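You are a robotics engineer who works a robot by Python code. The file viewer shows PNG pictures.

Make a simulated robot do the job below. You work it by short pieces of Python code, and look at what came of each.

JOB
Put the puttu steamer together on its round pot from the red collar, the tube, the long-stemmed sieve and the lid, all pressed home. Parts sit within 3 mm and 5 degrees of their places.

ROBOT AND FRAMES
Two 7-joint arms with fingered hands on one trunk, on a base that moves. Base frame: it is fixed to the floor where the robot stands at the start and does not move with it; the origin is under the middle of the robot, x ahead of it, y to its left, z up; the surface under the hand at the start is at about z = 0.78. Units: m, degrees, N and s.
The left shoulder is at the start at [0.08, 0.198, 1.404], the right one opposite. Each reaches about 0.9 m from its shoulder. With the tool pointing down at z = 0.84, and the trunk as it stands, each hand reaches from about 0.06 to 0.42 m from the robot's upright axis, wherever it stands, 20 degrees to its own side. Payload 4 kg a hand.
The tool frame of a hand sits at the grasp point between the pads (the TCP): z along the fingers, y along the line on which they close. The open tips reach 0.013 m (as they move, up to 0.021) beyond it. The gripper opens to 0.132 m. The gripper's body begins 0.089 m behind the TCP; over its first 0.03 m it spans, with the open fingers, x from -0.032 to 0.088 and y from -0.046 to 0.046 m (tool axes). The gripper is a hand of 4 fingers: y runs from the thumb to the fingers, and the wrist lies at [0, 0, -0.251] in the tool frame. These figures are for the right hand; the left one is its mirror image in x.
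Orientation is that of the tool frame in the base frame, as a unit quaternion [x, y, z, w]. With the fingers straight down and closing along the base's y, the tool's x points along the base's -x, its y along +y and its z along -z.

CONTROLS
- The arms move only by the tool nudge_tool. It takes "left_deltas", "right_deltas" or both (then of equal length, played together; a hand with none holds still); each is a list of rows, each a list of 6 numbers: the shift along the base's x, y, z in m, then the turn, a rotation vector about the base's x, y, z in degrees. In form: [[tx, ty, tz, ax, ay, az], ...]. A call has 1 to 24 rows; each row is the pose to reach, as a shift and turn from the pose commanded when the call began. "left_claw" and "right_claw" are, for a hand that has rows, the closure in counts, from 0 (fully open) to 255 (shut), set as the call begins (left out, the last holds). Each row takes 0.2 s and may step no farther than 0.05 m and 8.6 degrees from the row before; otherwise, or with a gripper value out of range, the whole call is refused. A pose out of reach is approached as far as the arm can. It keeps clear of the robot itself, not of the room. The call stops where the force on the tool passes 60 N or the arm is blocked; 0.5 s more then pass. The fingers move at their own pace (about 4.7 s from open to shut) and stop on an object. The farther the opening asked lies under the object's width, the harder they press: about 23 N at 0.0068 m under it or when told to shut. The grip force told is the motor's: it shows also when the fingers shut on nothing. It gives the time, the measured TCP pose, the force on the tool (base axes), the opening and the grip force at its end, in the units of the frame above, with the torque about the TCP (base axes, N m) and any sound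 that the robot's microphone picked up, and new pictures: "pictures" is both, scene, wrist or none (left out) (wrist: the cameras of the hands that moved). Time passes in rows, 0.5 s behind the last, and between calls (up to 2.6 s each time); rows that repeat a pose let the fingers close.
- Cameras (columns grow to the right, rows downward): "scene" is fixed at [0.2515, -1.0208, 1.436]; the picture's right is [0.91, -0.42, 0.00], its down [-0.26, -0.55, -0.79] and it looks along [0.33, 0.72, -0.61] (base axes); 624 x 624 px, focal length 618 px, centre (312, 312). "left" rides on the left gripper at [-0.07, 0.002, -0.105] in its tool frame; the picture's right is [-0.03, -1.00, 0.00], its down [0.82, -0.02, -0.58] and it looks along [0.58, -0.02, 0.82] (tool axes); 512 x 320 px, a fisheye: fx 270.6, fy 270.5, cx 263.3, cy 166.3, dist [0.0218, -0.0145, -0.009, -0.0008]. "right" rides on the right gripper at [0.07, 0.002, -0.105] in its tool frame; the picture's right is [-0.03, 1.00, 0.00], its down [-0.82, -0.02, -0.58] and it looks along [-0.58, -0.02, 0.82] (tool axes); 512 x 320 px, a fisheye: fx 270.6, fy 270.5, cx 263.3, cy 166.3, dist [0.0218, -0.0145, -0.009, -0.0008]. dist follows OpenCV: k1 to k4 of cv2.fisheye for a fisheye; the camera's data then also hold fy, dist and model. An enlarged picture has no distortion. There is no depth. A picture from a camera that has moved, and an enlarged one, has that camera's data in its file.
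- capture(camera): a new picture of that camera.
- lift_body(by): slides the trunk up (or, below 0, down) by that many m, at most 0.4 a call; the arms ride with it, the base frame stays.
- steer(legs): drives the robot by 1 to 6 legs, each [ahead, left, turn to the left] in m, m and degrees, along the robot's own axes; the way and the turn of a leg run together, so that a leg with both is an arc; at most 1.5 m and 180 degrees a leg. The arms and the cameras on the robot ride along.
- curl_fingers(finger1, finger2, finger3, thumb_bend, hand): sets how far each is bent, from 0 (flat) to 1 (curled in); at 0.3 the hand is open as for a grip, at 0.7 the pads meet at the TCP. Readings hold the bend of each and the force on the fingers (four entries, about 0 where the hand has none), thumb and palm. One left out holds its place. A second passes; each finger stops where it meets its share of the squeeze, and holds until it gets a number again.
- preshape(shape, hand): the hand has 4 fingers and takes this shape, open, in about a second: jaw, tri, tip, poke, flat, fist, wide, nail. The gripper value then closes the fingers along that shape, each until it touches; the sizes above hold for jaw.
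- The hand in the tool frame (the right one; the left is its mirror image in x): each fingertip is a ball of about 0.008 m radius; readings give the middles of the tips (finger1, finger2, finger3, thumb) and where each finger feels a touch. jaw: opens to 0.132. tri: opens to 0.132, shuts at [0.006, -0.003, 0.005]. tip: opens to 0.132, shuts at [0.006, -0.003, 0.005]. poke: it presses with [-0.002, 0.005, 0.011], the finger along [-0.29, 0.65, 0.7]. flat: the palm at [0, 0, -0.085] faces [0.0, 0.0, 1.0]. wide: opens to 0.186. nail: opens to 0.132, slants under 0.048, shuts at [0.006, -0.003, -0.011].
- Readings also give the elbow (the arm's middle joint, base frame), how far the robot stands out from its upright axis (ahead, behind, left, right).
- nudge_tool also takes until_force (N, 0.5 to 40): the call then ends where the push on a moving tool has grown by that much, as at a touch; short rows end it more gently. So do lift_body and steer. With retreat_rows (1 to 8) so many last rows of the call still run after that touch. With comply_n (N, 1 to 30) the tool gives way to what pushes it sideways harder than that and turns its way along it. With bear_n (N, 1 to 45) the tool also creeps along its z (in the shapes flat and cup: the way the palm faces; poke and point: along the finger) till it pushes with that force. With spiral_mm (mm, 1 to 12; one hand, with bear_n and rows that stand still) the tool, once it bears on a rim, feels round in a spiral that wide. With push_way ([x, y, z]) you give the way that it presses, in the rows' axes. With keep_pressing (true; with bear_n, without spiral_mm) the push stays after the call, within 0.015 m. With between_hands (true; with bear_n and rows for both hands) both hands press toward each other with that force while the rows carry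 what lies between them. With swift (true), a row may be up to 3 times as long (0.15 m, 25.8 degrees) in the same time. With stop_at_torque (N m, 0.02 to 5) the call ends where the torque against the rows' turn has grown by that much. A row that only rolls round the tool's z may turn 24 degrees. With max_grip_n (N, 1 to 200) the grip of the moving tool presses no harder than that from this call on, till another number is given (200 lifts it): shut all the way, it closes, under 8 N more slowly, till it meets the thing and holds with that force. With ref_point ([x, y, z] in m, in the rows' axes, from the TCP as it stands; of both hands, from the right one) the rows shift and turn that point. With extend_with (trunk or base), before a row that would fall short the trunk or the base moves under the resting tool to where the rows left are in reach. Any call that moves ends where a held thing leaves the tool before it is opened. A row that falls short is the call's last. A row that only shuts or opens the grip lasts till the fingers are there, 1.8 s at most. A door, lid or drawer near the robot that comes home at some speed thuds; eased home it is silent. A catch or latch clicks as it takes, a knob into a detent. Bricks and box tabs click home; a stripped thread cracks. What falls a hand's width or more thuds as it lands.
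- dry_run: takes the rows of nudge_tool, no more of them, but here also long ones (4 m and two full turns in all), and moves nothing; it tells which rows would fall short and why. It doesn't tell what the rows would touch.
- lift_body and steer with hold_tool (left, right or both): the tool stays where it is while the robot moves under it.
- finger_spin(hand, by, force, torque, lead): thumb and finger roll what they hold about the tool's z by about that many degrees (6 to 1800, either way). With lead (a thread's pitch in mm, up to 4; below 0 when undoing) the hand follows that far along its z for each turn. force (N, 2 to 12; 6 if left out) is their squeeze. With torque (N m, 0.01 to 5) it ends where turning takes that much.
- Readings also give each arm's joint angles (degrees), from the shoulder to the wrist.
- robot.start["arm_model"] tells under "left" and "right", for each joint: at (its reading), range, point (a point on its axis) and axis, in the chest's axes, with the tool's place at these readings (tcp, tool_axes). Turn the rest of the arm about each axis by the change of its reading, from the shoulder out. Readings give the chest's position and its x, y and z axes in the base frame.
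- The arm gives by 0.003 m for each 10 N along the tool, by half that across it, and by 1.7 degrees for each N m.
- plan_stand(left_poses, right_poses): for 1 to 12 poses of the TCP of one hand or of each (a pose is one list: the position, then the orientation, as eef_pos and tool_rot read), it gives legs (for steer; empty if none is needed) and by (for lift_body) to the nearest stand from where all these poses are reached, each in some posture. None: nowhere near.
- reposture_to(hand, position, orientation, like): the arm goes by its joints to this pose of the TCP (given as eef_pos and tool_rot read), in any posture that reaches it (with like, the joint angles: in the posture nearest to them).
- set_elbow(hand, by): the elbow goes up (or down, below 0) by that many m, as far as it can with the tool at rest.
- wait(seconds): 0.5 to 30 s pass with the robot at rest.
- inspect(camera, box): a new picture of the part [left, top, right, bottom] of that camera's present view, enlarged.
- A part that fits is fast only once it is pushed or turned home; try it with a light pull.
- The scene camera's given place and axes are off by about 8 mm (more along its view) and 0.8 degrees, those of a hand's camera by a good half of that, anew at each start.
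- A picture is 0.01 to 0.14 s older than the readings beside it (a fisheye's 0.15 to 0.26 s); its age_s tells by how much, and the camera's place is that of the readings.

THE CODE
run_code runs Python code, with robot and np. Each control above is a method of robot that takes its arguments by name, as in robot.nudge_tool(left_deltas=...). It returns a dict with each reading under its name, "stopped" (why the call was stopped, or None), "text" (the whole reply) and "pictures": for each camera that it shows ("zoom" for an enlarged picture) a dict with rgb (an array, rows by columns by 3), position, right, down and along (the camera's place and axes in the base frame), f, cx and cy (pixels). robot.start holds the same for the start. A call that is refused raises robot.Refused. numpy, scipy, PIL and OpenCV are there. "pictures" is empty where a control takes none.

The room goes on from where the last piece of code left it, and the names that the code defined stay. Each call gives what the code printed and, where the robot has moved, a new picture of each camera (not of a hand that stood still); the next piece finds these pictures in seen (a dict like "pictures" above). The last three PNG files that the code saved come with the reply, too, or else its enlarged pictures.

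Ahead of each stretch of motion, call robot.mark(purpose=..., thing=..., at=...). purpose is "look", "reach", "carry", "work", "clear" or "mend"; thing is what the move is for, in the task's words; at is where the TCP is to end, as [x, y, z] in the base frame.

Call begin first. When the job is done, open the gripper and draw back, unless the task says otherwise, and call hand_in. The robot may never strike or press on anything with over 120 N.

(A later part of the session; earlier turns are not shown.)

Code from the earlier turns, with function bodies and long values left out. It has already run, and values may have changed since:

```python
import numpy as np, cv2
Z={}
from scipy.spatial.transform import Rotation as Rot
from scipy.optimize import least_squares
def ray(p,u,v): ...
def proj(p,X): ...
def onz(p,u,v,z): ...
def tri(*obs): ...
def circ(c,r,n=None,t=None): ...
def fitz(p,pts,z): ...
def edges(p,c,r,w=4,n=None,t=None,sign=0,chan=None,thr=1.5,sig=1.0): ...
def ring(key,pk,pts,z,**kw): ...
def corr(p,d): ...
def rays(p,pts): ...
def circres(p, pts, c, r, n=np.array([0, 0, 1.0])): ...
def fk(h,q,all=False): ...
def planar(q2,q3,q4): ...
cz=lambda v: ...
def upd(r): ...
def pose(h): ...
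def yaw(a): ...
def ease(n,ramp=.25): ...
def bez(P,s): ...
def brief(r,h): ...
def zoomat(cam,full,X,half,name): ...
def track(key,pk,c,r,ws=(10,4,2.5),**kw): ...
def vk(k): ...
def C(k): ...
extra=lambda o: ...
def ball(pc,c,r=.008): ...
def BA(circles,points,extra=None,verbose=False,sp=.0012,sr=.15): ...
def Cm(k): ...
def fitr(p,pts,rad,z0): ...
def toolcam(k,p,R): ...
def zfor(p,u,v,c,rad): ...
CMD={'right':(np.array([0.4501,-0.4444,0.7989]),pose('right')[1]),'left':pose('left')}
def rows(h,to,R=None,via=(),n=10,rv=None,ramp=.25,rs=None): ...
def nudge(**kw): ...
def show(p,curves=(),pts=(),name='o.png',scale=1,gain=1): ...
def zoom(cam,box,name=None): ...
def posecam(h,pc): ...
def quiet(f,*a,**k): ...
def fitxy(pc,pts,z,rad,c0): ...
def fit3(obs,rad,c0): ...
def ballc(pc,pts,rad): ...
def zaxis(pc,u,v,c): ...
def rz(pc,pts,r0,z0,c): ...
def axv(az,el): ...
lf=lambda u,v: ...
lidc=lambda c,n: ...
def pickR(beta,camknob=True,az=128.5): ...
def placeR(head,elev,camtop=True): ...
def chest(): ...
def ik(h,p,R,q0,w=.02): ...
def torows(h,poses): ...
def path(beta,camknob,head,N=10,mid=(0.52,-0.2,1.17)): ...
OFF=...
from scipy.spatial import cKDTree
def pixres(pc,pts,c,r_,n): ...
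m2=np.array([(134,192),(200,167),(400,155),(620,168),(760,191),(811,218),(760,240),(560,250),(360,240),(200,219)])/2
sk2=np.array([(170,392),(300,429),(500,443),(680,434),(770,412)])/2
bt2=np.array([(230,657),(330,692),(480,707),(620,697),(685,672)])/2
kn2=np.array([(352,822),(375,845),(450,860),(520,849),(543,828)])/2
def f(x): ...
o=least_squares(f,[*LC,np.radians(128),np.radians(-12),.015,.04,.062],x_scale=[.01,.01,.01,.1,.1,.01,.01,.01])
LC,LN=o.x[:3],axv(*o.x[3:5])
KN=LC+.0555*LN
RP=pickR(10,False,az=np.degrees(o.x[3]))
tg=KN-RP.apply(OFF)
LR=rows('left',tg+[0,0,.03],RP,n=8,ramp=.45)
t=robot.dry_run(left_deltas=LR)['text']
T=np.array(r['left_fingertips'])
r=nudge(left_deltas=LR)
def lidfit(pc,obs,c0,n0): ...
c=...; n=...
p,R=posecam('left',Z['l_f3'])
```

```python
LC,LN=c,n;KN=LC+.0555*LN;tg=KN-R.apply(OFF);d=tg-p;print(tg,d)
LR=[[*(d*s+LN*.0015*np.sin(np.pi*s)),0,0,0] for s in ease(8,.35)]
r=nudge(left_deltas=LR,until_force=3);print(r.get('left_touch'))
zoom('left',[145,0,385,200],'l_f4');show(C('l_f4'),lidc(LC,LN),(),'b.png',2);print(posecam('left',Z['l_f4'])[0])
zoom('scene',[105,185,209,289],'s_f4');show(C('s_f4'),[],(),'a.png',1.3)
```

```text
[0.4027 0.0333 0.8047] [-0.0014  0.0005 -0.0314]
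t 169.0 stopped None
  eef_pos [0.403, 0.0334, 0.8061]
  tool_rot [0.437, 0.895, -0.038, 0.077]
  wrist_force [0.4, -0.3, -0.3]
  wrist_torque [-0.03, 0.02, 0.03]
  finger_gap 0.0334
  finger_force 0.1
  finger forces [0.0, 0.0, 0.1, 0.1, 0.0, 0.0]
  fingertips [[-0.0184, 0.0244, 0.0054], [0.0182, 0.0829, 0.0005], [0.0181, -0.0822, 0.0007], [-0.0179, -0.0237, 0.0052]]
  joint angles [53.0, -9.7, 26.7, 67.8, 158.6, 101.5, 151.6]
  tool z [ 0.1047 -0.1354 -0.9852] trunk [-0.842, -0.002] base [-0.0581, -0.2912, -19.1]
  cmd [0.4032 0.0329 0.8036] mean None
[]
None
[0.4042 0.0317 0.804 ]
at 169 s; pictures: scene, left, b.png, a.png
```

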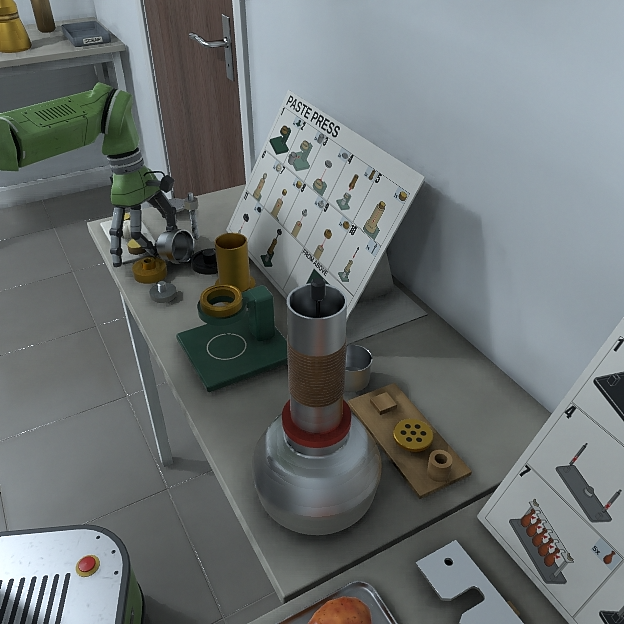

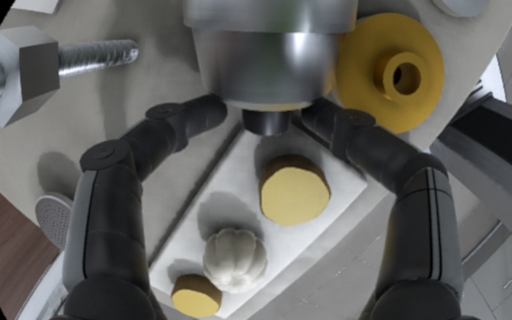

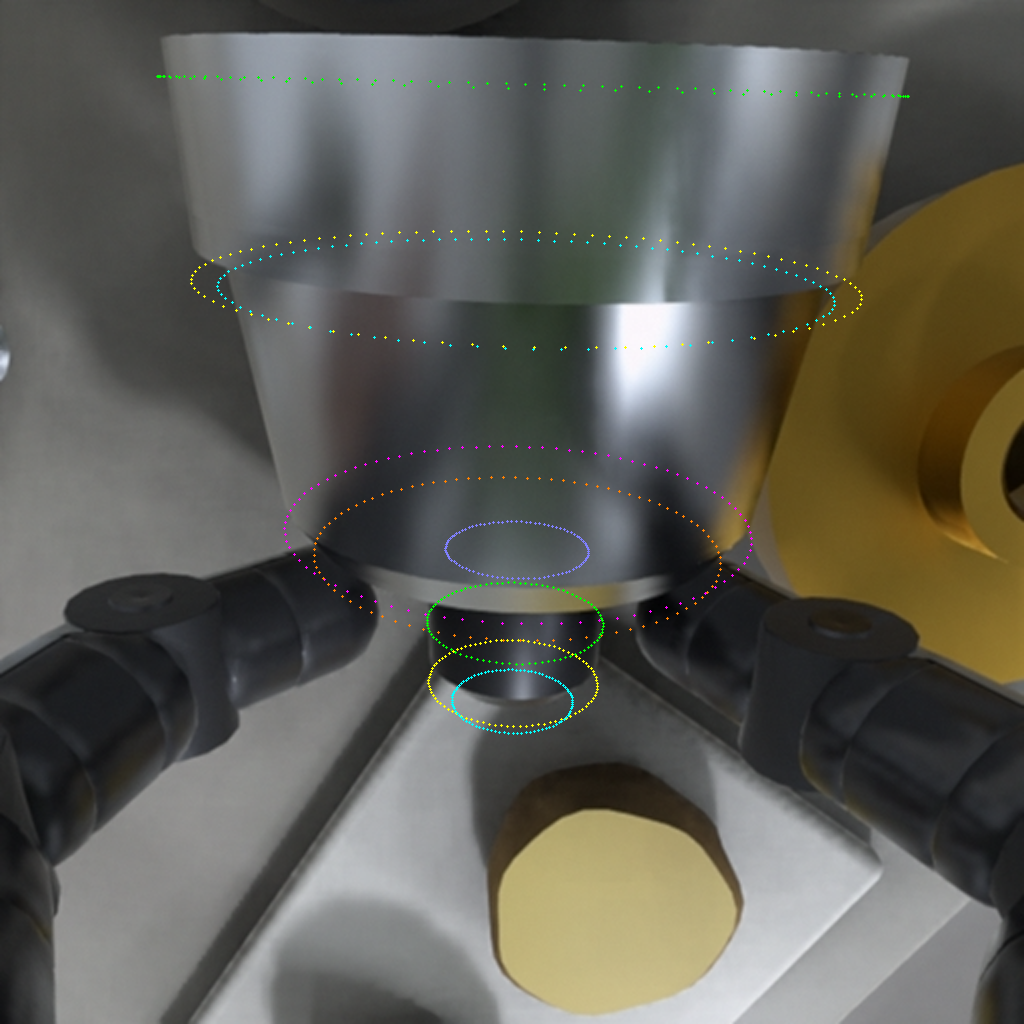

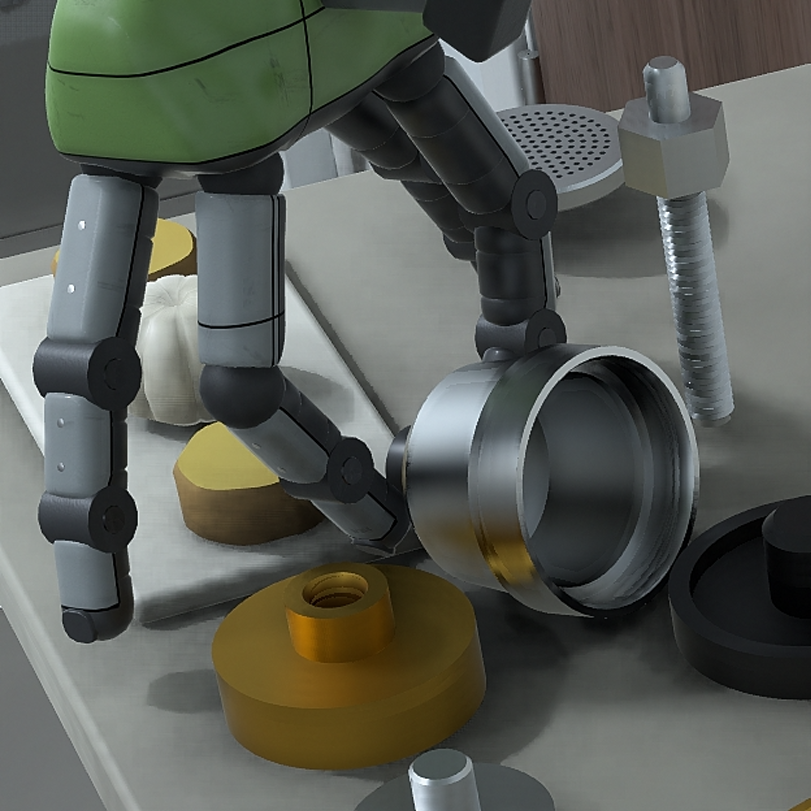

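```python
old=Z['l_f4']['rgb'].copy();zoom('left',[145,0,385,200],'l_f5')
print('shift since',cv2.phaseCorrelate(old[:300,60:470].mean(2),Z['l_f5']['rgb'][:300,60:470].mean(2)))
obs=[(np.array([(195,252),(235,270),(360,289),(540,302),(700,301),(820,290)])/2,.0149,.0323),(np.array([(310,540),(400,571),(520,585),(640,579),(725,554)])/2,.0399,.0267),
  (np.array([(432,668),(465,691),(515,700),(568,692),(598,670)])/2,.0616,.011)]
pc=Cm('l_f4');c,n=lidfit(pc,obs,LC-LN*.003,LN)
p,R=posecam('left',Z['l_f4']);print('pinch in tool',R.inv().apply(c+.055*n-p),R.inv().apply(n))
P=proj(pc,circ(c,.0323,n))*2;print('mouth ends',P[P[:,0].argmin()],P[P[:,0].argmax()],'seen (162,38) (909,59)')
show(Cm('l_f5'),[],(),'b.png',2)
```

```text
shift since ((-0.0012303844917198603, 0.0020494152431638213), 0.9452903916689397)
px res [ 1.2  0.4 -0.7  0.1  0.2  1.2  1.3 -1.2 -1.6 -0.5  1.3  0.  -0.5 -0.4 -0.3  0.9]
pinch in tool [-0.0187 -0.0002  0.0061] [0.9995 0.0049 0.0327]
mouth ends [165.0343  41.6148] [905.8313  63.9805] seen (162,38) (909,59)
at 169 s; pictures: b.png
```

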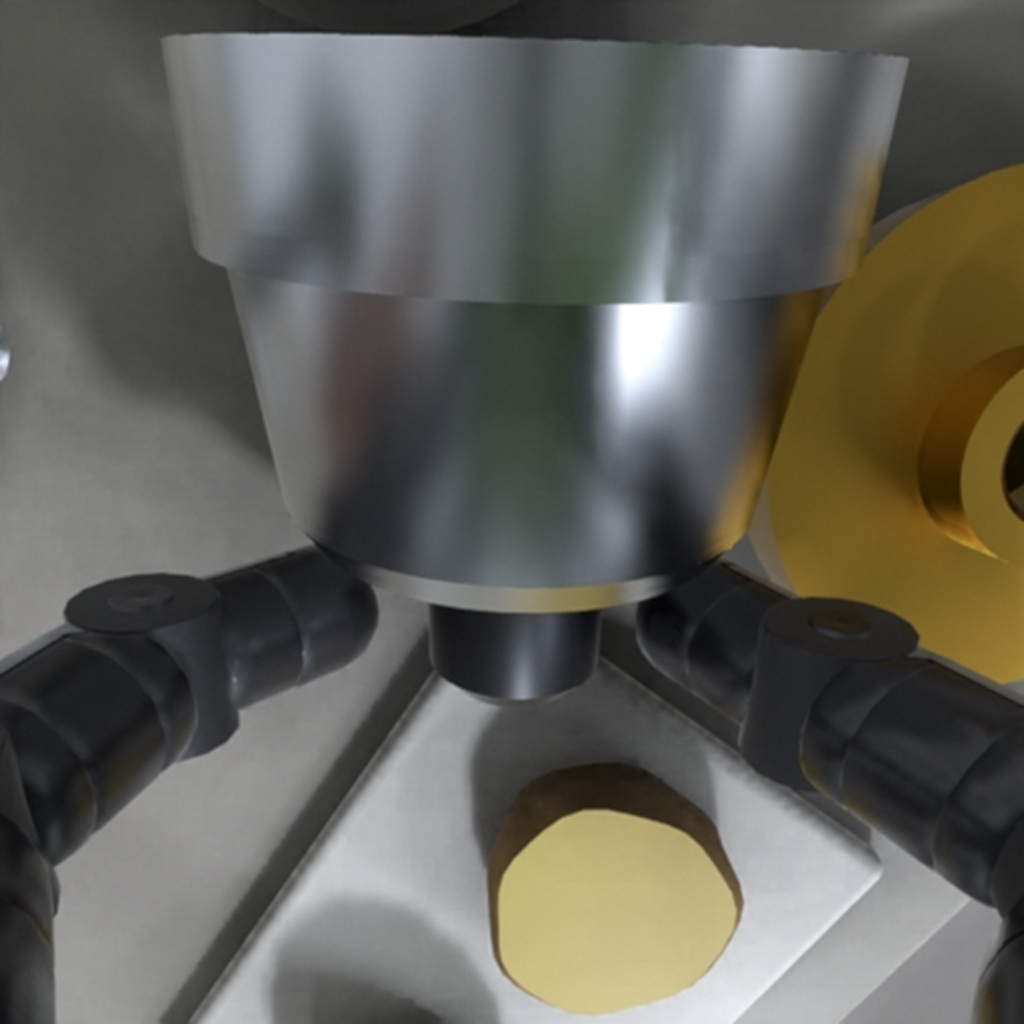

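```python
r=upd(robot.curl_fingers(finger1=0.72,thumb_bend=0.72,hand='left'));brief(r,'left');print(r['left_bend'],r.get('left_touch'))
zoom('left',[145,0,385,200],'l_f6');show(Cm('l_f6'),lidc(c,n),(),'b.png',1.5)
```

```text
t 170.2 stopped None
  eef_pos [0.404, 0.0328, 0.805]
  tool_rot [0.437, 0.895, -0.038, 0.077]
  wrist_force [-0.3, -0.2, -0.4]
  wrist_torque [0.04, 0.05, 0.03]
  finger_gap 0.0169
  finger_force 13.6
  finger forces [13.3, 0.1, 0.0, 0.0, 13.0, 0.0]
  fingertips [[-0.0176, 0.0324, 0.0087], [0.0182, 0.0829, 0.0005], [0.0181, -0.0822, 0.0007], [-0.0186, 0.0016, 0.0016]]
  joint angles [53.0, -9.9, 26.8, 68.0, 158.5, 101.5, 151.6]
  tool z [ 0.1047 -0.1354 -0.9852] trunk [-0.842, -0.002] base [-0.0581, -0.2912, -19.1]
[0.55, 0.22, 0.22, 0.76] [[-0.0176, 0.0267, 0.0091], None, None, [-0.0194, 0.0064, 0.0009]]
at 170 s; pictures: scene, left, b.png
```

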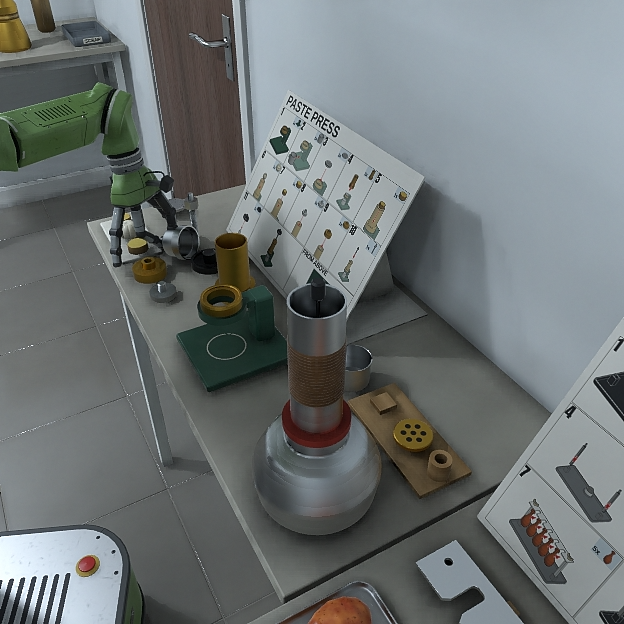

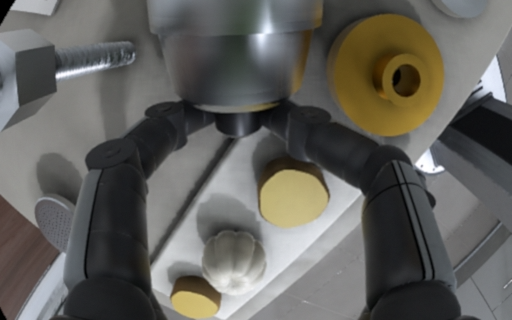

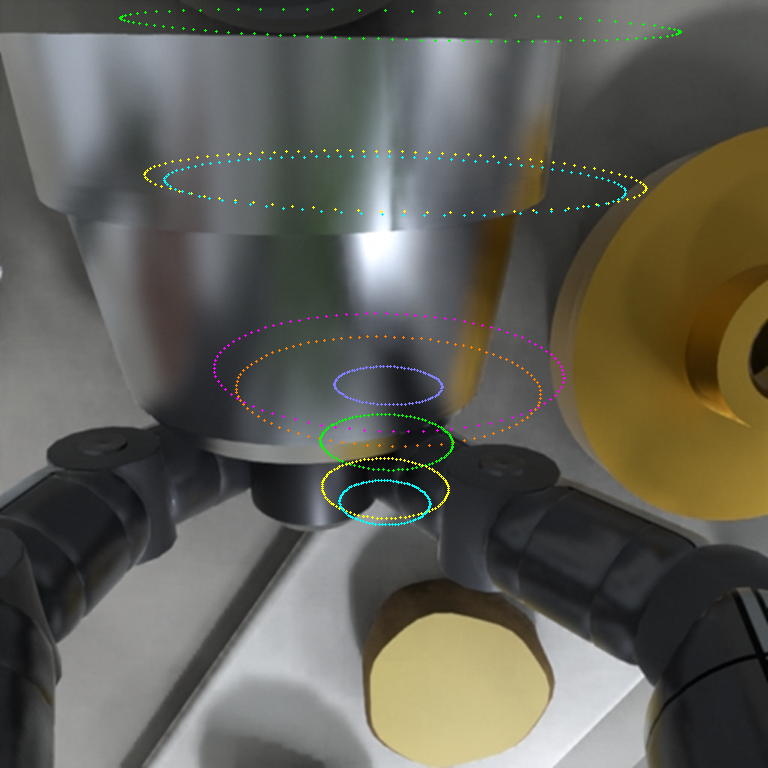

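```python
r=upd(robot.wait(seconds=0.5));brief(r,'left');print(r['left_bend'],r.get('left_touch'))
zoom('left',[125,0,365,200],'l_f7');show(Cm('l_f7'),[],(),'b.png',2)
```

```text
t 170.7 stopped None
  eef_pos [0.404, 0.0328, 0.805]
  tool_rot [0.437, 0.895, -0.038, 0.077]
  wrist_force [0.5, 0.0, -0.3]
  wrist_torque [0.02, 0.0, 0.0]
  finger_gap 0.017
  finger_force 13.2
  finger forces [13.8, 0.1, 0.0, 0.0, 13.6, 0.0]
  fingertips [[-0.0178, 0.0343, 0.0096], [0.0182, 0.0829, 0.0005], [0.0181, -0.0822, 0.0007], [-0.0197, 0.0039, -0.0009]]
  joint angles [53.0, -9.9, 26.8, 68.0, 158.5, 101.5, 151.6]
  tool z [ 0.1047 -0.1354 -0.9852] trunk [-0.842, -0.002] base [-0.0581, -0.2912, -19.1]
[0.53, 0.22, 0.22, 0.77] [[-0.0174, 0.0292, 0.0076], None, None, [-0.0184, 0.0096, -0.0002]]
at 171 s; pictures: scene, b.png
```

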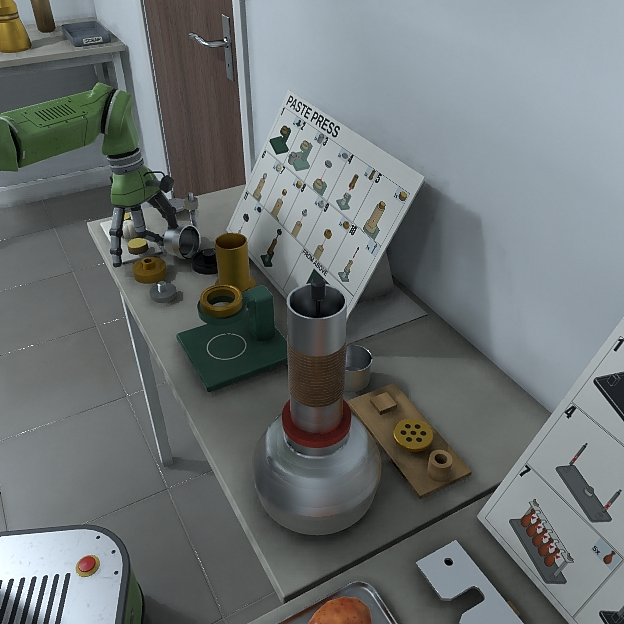

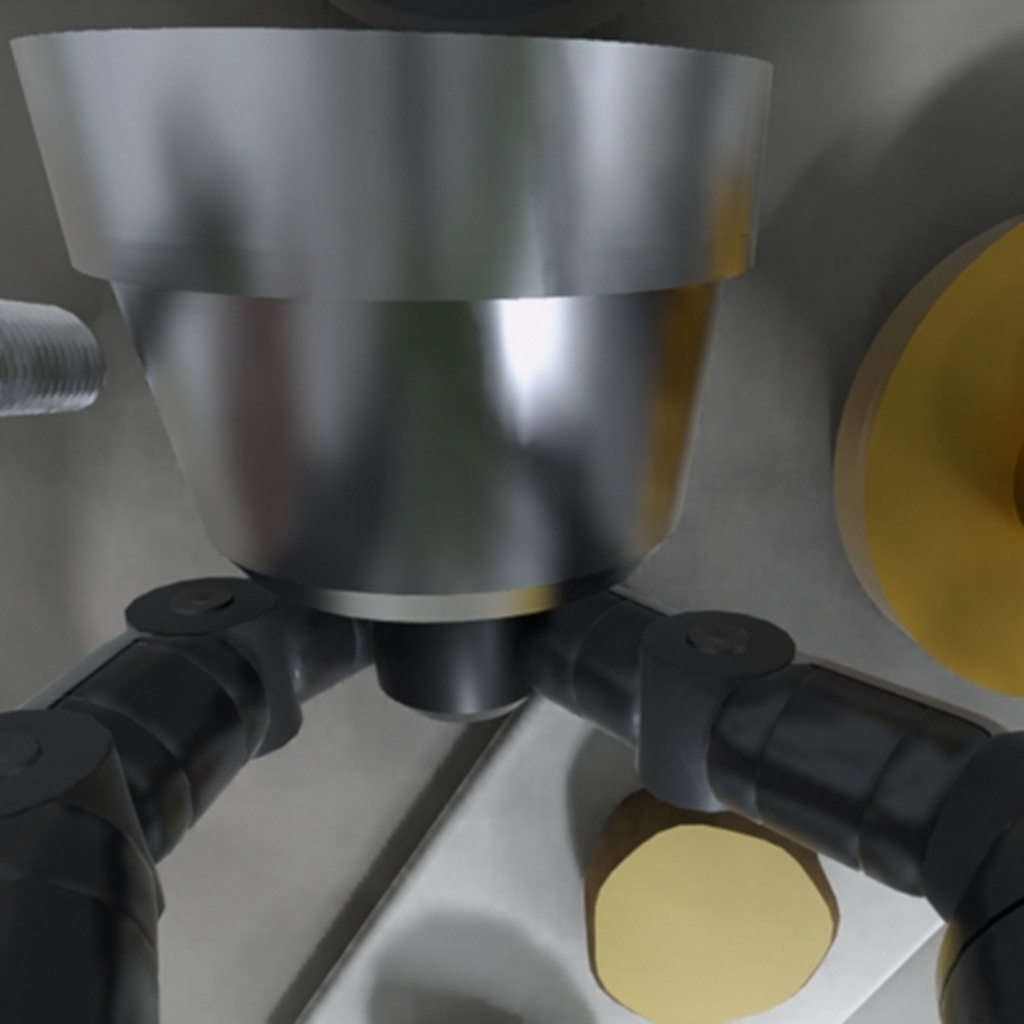

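```python
zoom('left',[125,0,365,200],'l_f8');show(Cm('l_f8'),[],(),'b.png',2)
print(cv2.phaseCorrelate(Z['l_f7']['rgb'][:300,60:400].mean(2),Z['l_f8']['rgb'][:300,60:400].mean(2)))
zoom('scene',[105,185,209,289],'s_f8');show(C('s_f8'),[],(),'a.png',1.3)
```

```text
((-0.009795108849885992, -0.00034935481926368084), 0.9621717320224963)
at 171 s; pictures: b.png, a.png
```

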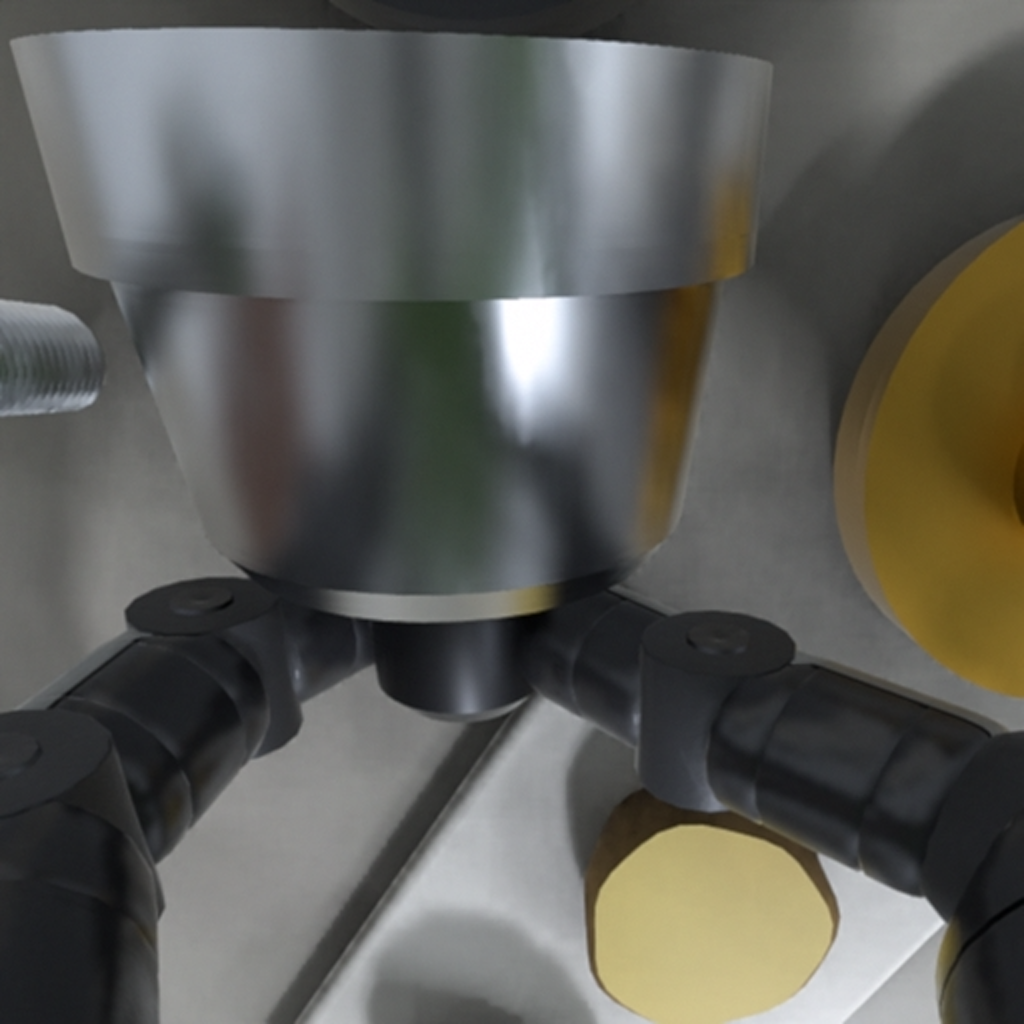

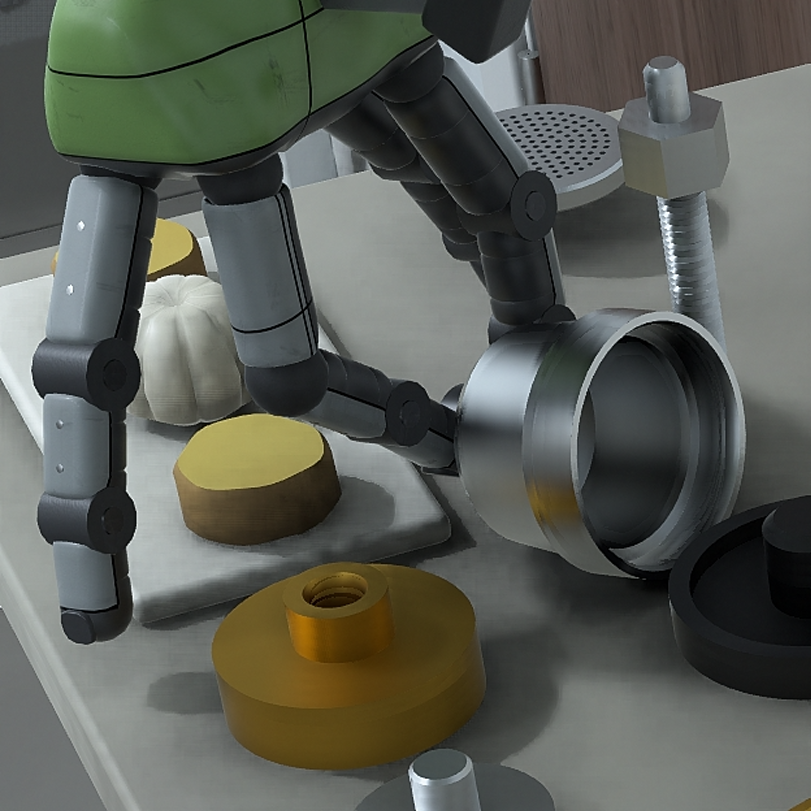

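```python
p,R=pose('left');CMD['left']=(p,CMD['left'][1]);ey=R.apply([0,1,0])
LR=rows('left',p-ey*.022+[0,0,.075],None,via=[p+[0,0,.02],p-ey*.024+[0,0,.02]],n=8,ramp=.4)
robot.mark(purpose='carry',thing='lid',at=[0.455,-0.58,1.135])
r=nudge(left_deltas=LR);print(r['left_bend'],r.get('left_touch'))
zoom('left',[125,0,365,200],'l_f9');show(Cm('l_f9'),[],(),'b.png',2)
```

```text
max step 0.0165 0.0
t 172.6 stopped None
  eef_pos [0.3867, 0.0204, 0.8797]
  tool_rot [0.437, 0.895, -0.037, 0.077]
  wrist_force [0.6, -0.2, -0.6]
  wrist_torque [0.01, 0.03, -0.03]
  finger_gap 0.0169
  finger_force 13.7
  finger forces [13.8, 0.0, 0.0, 0.0, 13.6, 0.0]
  fingertips [[-0.0178, 0.0343, 0.0096], [0.0182, 0.0829, 0.0005], [0.0181, -0.0822, 0.0007], [-0.0197, 0.0039, -0.0009]]
  joint angles [52.7, -20.2, 37.7, 80.0, 149.7, 118.9, 145.2]
  tool z [ 0.1056 -0.1336 -0.9854] trunk [-0.842, -0.002] base [-0.0581, -0.2912, -19.1]
  cmd [0.3867 0.0193 0.88  ] mean None
[]
[0.53, 0.22, 0.22, 0.77] [[-0.0177, 0.0288, 0.0088], None, None, [-0.0185, 0.0093, -0.0005]]
at 173 s; pictures: scene, left, b.png
```

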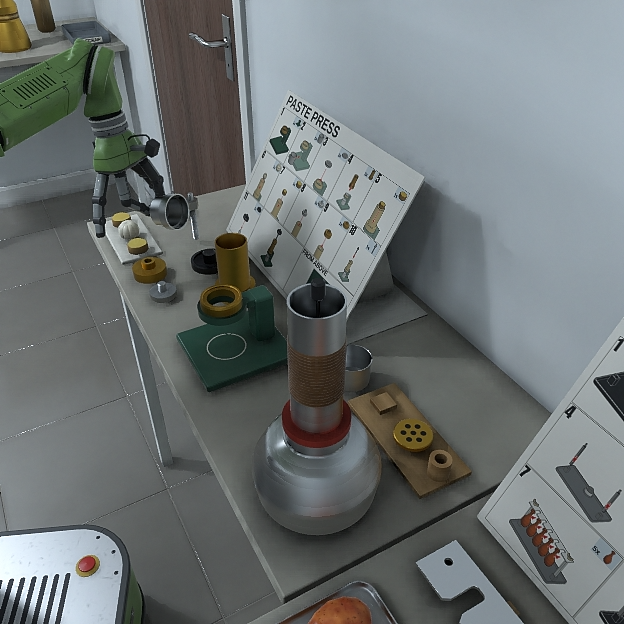

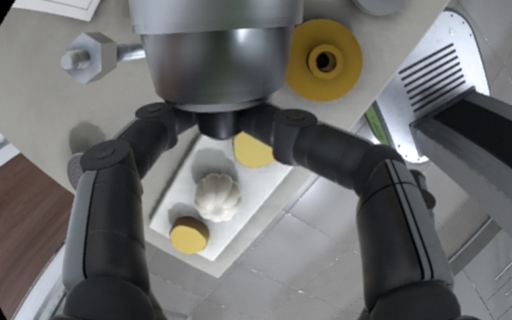

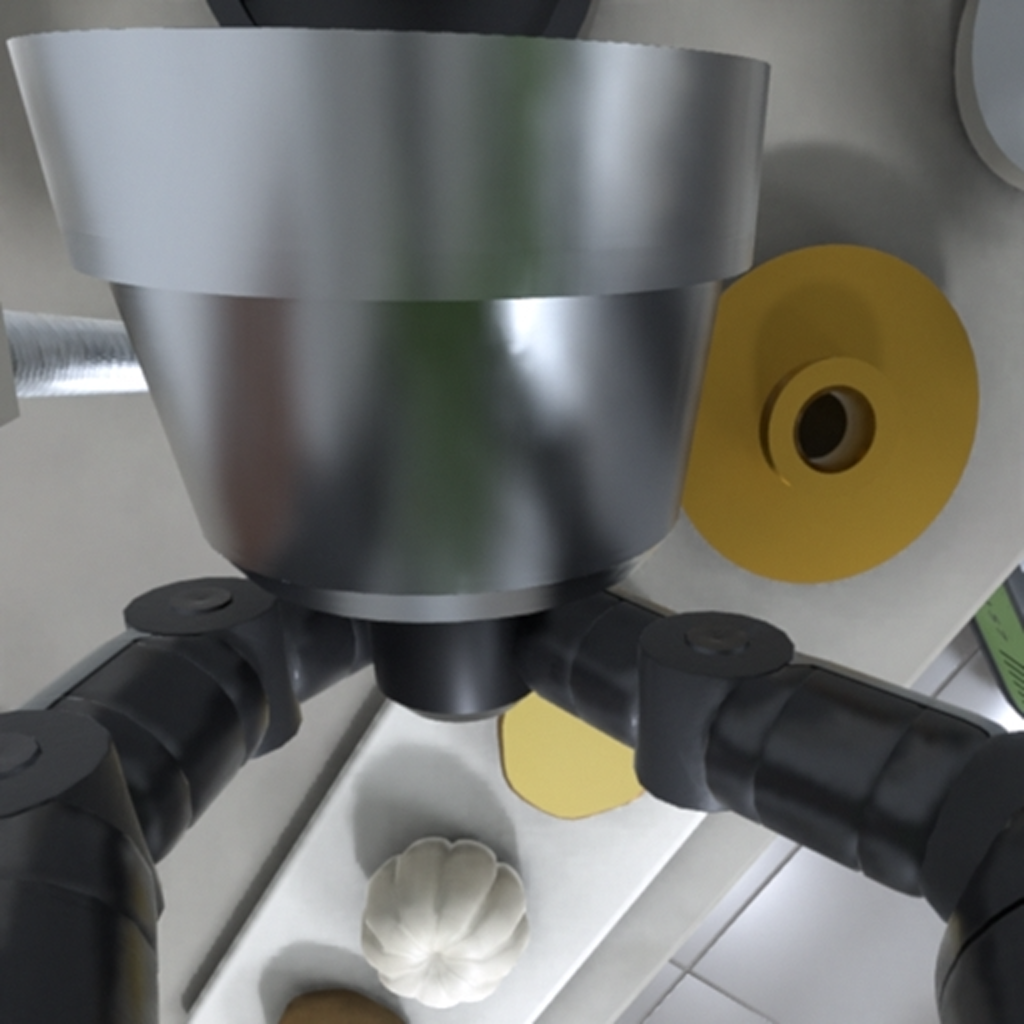

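```python
p,R=posecam('left',Z['l_f9']);TC=toolcam('l_f9',p,R)
obs=[(np.array([(73,268),(112,281),(250,296),(420,301),(600,294),(720,280),(751,266)])/2,.0149,.0323),(np.array([(215,549),(300,580),(440,594),(560,585),(645,557)])/2,.0399,.0267),
  (np.array([(377,685),(410,707),(457,714),(500,708),(528,692)])/2,.0616,.011),(np.array([(100,30),(300,28),(500,35),(700,51)])/2,0,.0323)]
LT,LNT=lidfit(TC,obs,np.array([-.073,.019,.004]),np.array([1,0,0.01]));print(LT,LNT,'pinch',LT+.055*LNT)
P=proj(TC,circ(LT,.0323,LNT))*2;print('mouth ends',P[P[:,0].argmin()],P[P[:,0].argmax()],'seen (7,40) (769,65)')
p0,R0=CMD['left'];KT=LT+.055*LNT;k0=p0+R0.apply(KT)
Rend=placeR(-10,0,False);Rend=Rot.align_vectors([[0,0,1.]],[Rend.apply(LNT)])[0]*Rend
K1=np.array([0.456,-0.593,1.168]);z0=R0.as_matrix()[:,2]
s=ease(24,.15);Kp=bez([k0,k0+[0,0,.16],[0.52,-0.18,1.17],[0.47,-0.42,1.185],K1],s)
fix0=(R0*placeR(127.7,-100,False).inv()).as_rotvec();fix1=(Rend*placeR(-10,0,False).inv()).as_rotvec()
body=np.r_[np.concatenate(lidc(LT,LNT))[::15],[[x,y,z] for x in(-.03,.03) for y in(-.092,-.05,0,.05,.092) for z in(.012,-.04)],[[-.09,0,-.13],[-.08,0,-.1],[.056,0,-.1],[.056,0,-.136]]]
obst={'bolt':(.4886,.0365,.015,.888),'barrel':(.495,-.165,.045,.905),'stand':(.45,-.30,.06,.89),'tube':(.457,-.592,.03,1.075),'sieve':(.457,-.592,.008,1.099)}
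LR=[];cl={k:[] for k in obst};prev=(p0,R0);mx=0
for si,k in zip(s,Kp):
    Ri=Rot.from_rotvec(fix0*(1-si)+fix1*si)*placeR(127.7-137.7*si,-100+100*si,False);pi=k-Ri.apply(KT)
    LR.append([*(pi-p0),*np.degrees((Ri*R0.inv()).as_rotvec())]);B=pi+Ri.apply(body)
    mx=np.maximum(mx,[np.linalg.norm(pi-prev[0]),np.degrees((Ri*prev[1].inv()).magnitude()),B[:,0].max()]);prev=(pi,Ri)
    for nm,(x,y,rr,zt) in obst.items(): cl[nm].append(np.hypot(np.maximum(0,np.hypot(B[:,0]-x,B[:,1]-y)-rr),np.maximum(0,B[:,2]-zt)).min())
print(mx,{k:round(float(min(v)),3) for k,v in cl.items()},LR[-1])
print(robot.dry_run(left_deltas=LR)['text'])
```

```text
px res [ 0.6  0.5  0.2  0.2 -0.4  0.1 -0.5  0.2 -2.3 -1.   1.3  1.9  0.  -0.2  0.3  0.4 -1.4  0.3 -0.4 -0.4  0.2]
[-0.0737  0.0197  0.0028] [ 0.9998 -0.0017  0.0173] pinch [-0.0187  0.0196  0.0037]
mouth ends [ 8.3396 40.1886] [772.4088  65.9564] seen (7,40) (769,65)
[0.0372 8.3699 0.5561] {'bolt': 0.001, 'barrel': 0.079, 'stand': 0.163, 'tube': 0.038, 'sieve': 0.017} [np.float64(0.06874169394664909), np.float64(-0.5922934016272449), np.float64(0.30666780032322016), np.float64(104.21907664000238), np.float64(-62.851801110405674), np.float64(-93.62934442621352)]
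every row is in reach
left fingertips at the last pose, as now bent (base frame): [[0.459, -0.608, 1.169], [0.441, -0.654, 1.204], [0.47, -0.492, 1.204], [0.454, -0.576, 1.167]]
at 173 s; pictures: scene
```

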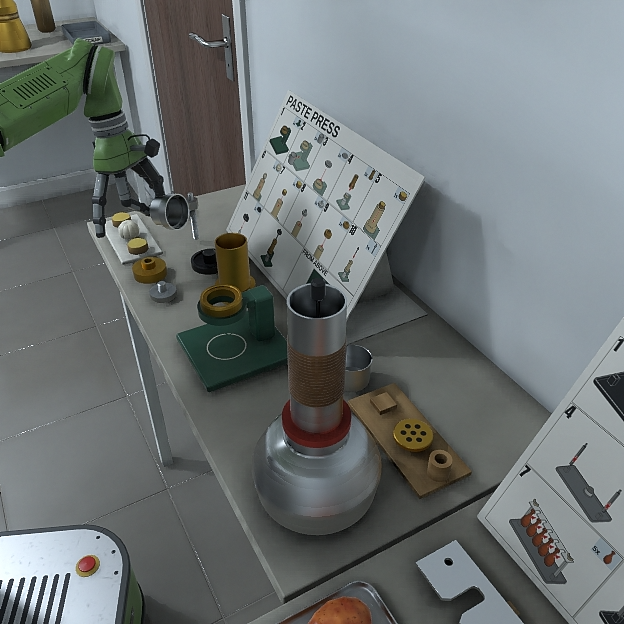

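```python
body=np.r_[np.concatenate(lidc(LT,LNT))[::15],[[x,y,z] for x in(.007,.029) for y in(-.093,-.073,.073,.093) for z in(.01,-.04)],[[x,y,z] for x in(-.029,-.007) for y,z in((.043,.018),(.06,-.005),(.06,-.04),(-.04,-.03))],[[-.09,0,-.13],[-.08,0,-.1],[.056,0,-.1],[.056,0,-.136]]]
Kp=bez([k0,k0+[-.03,0,.18],[0.53,-0.16,1.15],[0.47,-0.42,1.185],K1],s)
LR=[];cl={k:[] for k in obst};prev=(p0,R0);mx=0
for si,k in zip(s,Kp):
    Ri=Rot.from_rotvec(fix0*(1-si)+fix1*si)*placeR(127.7-137.7*si,-100+100*si,False);pi=k-Ri.apply(KT)
    LR.append([float(v) for v in (*(pi-p0),*np.degrees((Ri*R0.inv()).as_rotvec()))]);B=pi+Ri.apply(body)
    mx=np.maximum(mx,[np.linalg.norm(pi-prev[0]),np.degrees((Ri*prev[1].inv()).magnitude()),B[:,0].max()]);prev=(pi,Ri)
    for nm,(x,y,rr,zt) in obst.items(): cl[nm].append(np.hypot(np.maximum(0,np.hypot(B[:,0]-x,B[:,1]-y)-rr),np.maximum(0,B[:,2]-zt)).min())
print(mx,{k:round(float(min(v)),3) for k,v in cl.items()},np.round(cl['bolt'][:8],3))
t=robot.dry_run(left_deltas=LR)['text'];print(t)
if 'every row is in reach' in t and min(cl['bolt'])>.02:
    r=nudge(left_deltas=LR);print(r['left_bend'],r.get('left_touch'))
```

```text
[0.0375 8.3699 0.5542] {'bolt': 0.024, 'barrel': 0.087, 'stand': 0.167, 'tube': 0.038, 'sieve': 0.016} [0.024 0.033 0.04  0.066 0.1   0.132 0.164 0.195]
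every row is in reach
left fingertips at the last pose, as now bent (base frame): [[0.459, -0.608, 1.169], [0.441, -0.654, 1.204], [0.47, -0.492, 1.204], [0.454, -0.576, 1.167]]
t 178.4 stopped None
  eef_pos [0.4557, -0.5733, 1.1862]
  tool_rot [0.699, -0.061, 0.71, 0.062]
  wrist_force [-0.5, 0.0, -1.4]
  wrist_torque [-0.03, -0.02, 0.02]
  finger_gap 0.0169
  finger_force 13.4
  finger forces [13.9, 0.0, 0.0, 0.0, 13.8, 0.0]
  fingertips [[-0.0178, 0.0343, 0.0096], [0.0182, 0.0829, 0.0005], [0.0181, -0.0822, 0.0007], [-0.0197, 0.0039, -0.0009]]
  joint angles [-53.4, -10.4, 52.5, 57.5, 73.3, 73.7, 149.3]
  tool z [ 0.9848 -0.1732  0.0156] trunk [-0.842, -0.002] base [-0.0581, -0.2912, -19.1]
  cmd [ 0.4554 -0.573   1.1867] mean None
[]
[0.53, 0.22, 0.22, 0.78] [[-0.0182, 0.0294, 0.0079], None, None, [-0.0191, 0.0093, -0.0004]]
at 178 s; pictures: scene, left
```

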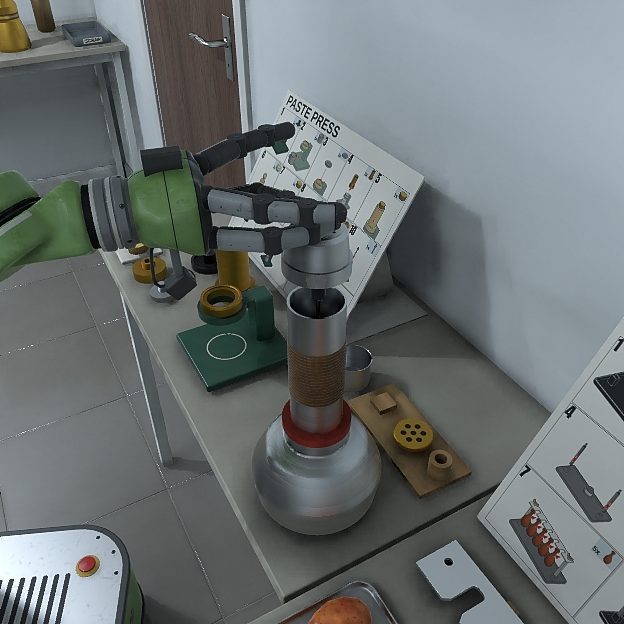

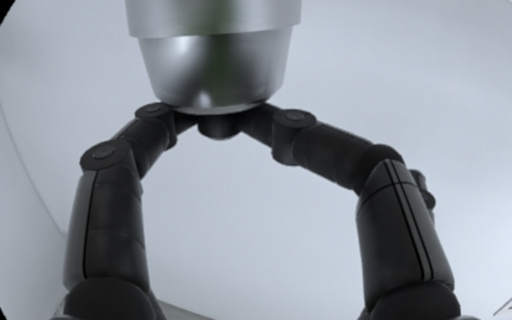

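```python
r=nudge(left_deltas=[[0,0,-float(z),0,0,0] for z in 0.033*ease(7,.45)],until_force=4)
```

```text
t 180.5 stopped None
  eef_pos [0.4568, -0.5721, 1.1532]
  tool_rot [0.699, -0.062, 0.71, 0.063]
  wrist_force [0.0, -1.5, -1.5]
  wrist_torque [0.0, 0.02, 0.0]
  finger_gap 0.0169
  finger_force 14.0
  finger forces [13.9, 0.0, 0.0, 0.0, 14.0, 0.0]
  fingertips [[-0.0178, 0.0343, 0.0096], [0.0182, 0.0829, 0.0005], [0.0181, -0.0822, 0.0007], [-0.0197, 0.0039, -0.0009]]
  joint angles [-53.3, -9.1, 48.3, 55.7, 70.9, 73.3, 154.7]
  tool z [ 0.9843 -0.176   0.0156] trunk [-0.842, -0.002] base [-0.0581, -0.2912, -19.1]
  cmd [ 0.4554 -0.573   1.1537] mean None
[]
at 180 s; pictures: scene, left
```

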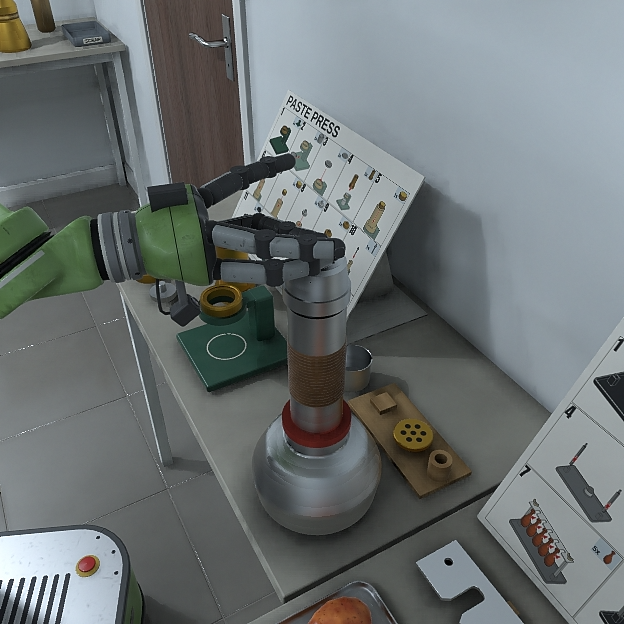

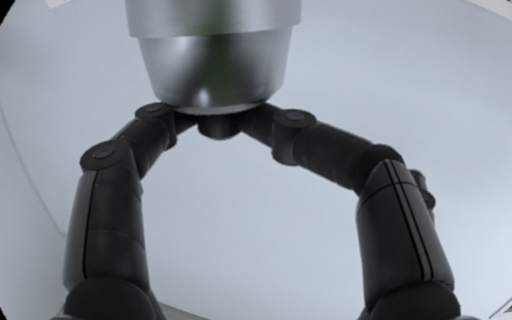

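```python
zoom('scene',[266,235,370,339],'s_l1');zoom('left',[100,0,340,120],'l_l1')
p,R=posecam('left',Z['l_l1']);c=p+R.apply(LT);n=R.apply(LNT);print(p,c,n)
show(C('s_l1'),[],(),'a.png',1.6);show(C('l_l1'),[],(),'b.png',2)
```

```text
[ 0.4567 -0.5711  1.1534] [ 0.4574 -0.5912  1.0798] [-0.002   0.0014  1.    ]
at 180 s; pictures: a.png, b.png
```

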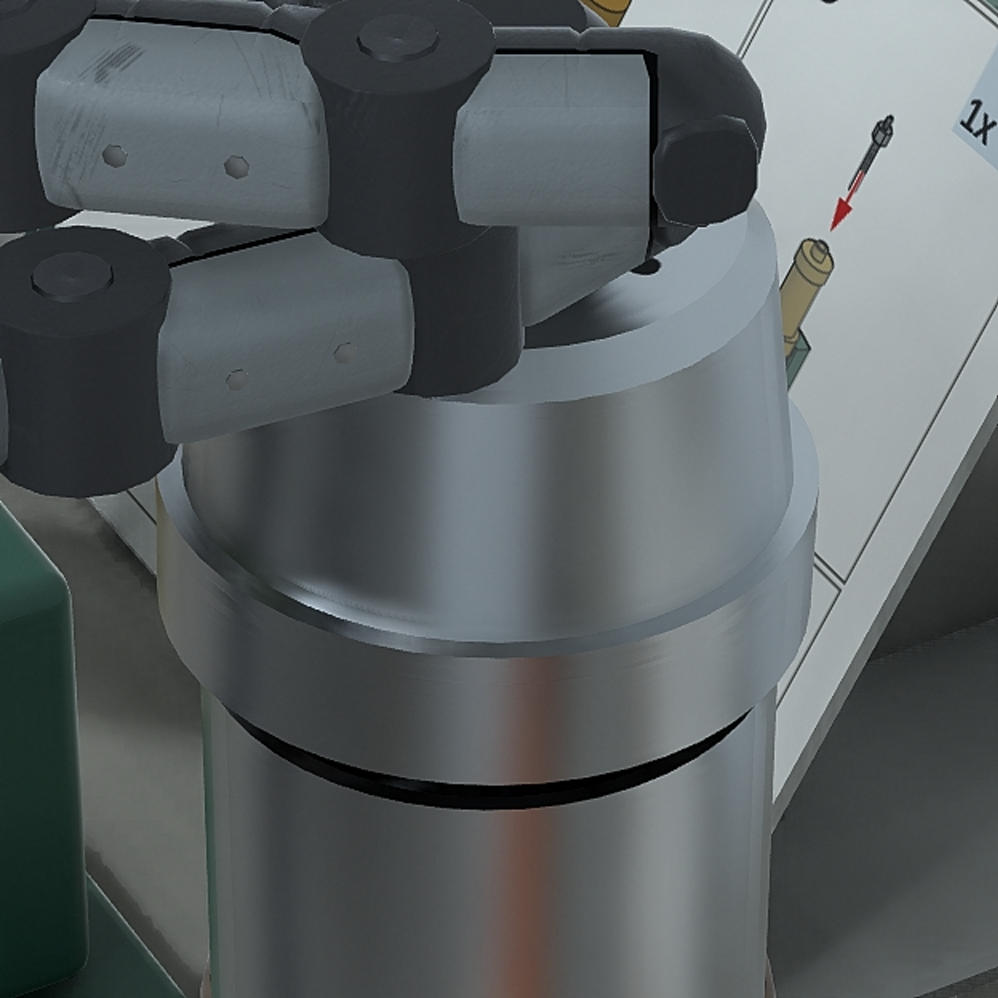

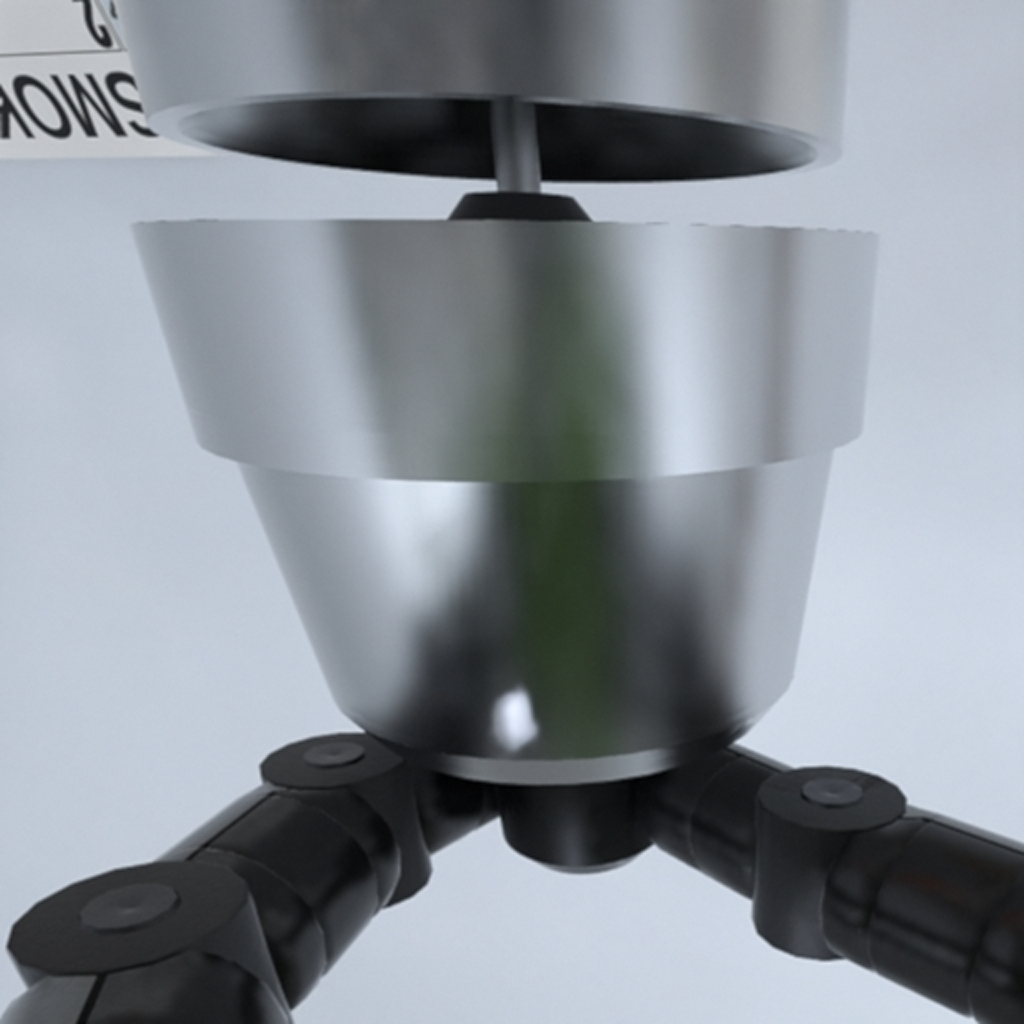

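```python
pc=C('l_l1')
obs=[(np.array([(200,446),(238,461),(380,477),(540,482),(700,471),(832,450),(862,436)])/2,.0149,.0323),(np.array([(345,714),(430,748),(560,757),(680,745),(760,716)])/2,.0399,.0267),
  (np.array([(505,840),(540,859),(585,865),(630,857),(653,839)])/2,.0616,.011)]
c1,n1=lidfit(pc,obs,c,n)
def f(x):
    nn=np.r_[x[3:5],1];nn/=np.linalg.norm(nn);P=proj(pc,circ(x[:3],.0323,nn,np.linspace(0,6.2832,2000)))*2
    return np.r_[np.concatenate([pixres(pc,pts,x[:3]+h*nn,r_,nn) for pts,h,r_ in obs]),P[P[:,0].argmin()]-(131,223),P[P[:,0].argmax()]-(879,234)]
o=least_squares(f,np.r_[c1,n1[:2]],x_scale=[.01,.01,.01,.1,.1],diff_step=1e-4);c1=o.x[:3];n1=np.r_[o.x[3:],1];print('lid wrist',c1,n1,o.fun[-4:])
tpts=np.array([(148,124),(200,103),(330,92),(500,95),(680,108),(800,131),(843,155),(790,173),(620,183),(400,173),(230,152)])/2
c2,n2=lidfit(pc,[(tpts,0,.029)],np.array([.4571,-.5923,1.0748]),np.array([0,0,1.]));print('tube wrist',c2,n2,'diff',c1-c2,n1-n2)
ps=C('s_l1')
c3,n3=lidfit(ps,[(np.array([(159,605),(178,660),(228,711),(350,769),(487,786),(620,770),(748,712),(795,660),(812,605)])/1.6,0,.0323),
   (np.array([(157,478),(180,535),(250,598),(360,642),(490,658),(630,638),(740,588),(805,520),(819,470)])/1.6,.0149,.0323),(np.array([(430,398),(520,404),(620,391),(720,347),(778,260)])/1.6,.0399,.0267)],c,n)
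print('lid scene',c3,n3,'diff',c3-np.array([.4571,-.5923,1.0748]))
print('tube scene',fitxy(ps,np.array([(201,690),(250,742),(360,793),(488,810),(620,793),(720,748),(777,690)])[1:-1]/1.6,1.0748,.029,c))
```

```text
px res [ 0.9  0.9 -0.4  0.3 -0.8  0.2  0.7  0.3 -1.1 -1.6  0.5  1.5  0.  -0.7  0.3  0.8 -1.5]
lid wrist [ 0.4557 -0.5919  1.0797] [0.03   0.0046 1.    ] [-0.596   0.3692  1.0771  0.7939]
px res [-0.2  0.7 -0.2  0.  -0.7  0.4 -0.  -0.1 -0.3  0.3  0.3]
tube wrist [ 0.4563 -0.5924  1.0741] [0.0058 0.0024 1.    ] diff [-0.0005  0.0005  0.0057] [0.0242 0.0022 0.    ]
px res [ 0.4 -1.5 -1.3 -1.7 -0.4 -0.  -0.9 -1.  -0.9  0.8  0.5  0.1  0.4  0.7  3.   4.2  2.4  0.   0.  -0.8 -1.5 -1.6 -2.4]
lid scene [ 0.4554 -0.5947  1.0826] [0.0209 0.002  0.9998] diff [-0.0017 -0.0024  0.0078]
tube scene (array([ 0.4569, -0.5925,  1.0748]), np.float64(0.44))
at 180 s; pictures: none, as the robot has not moved
```

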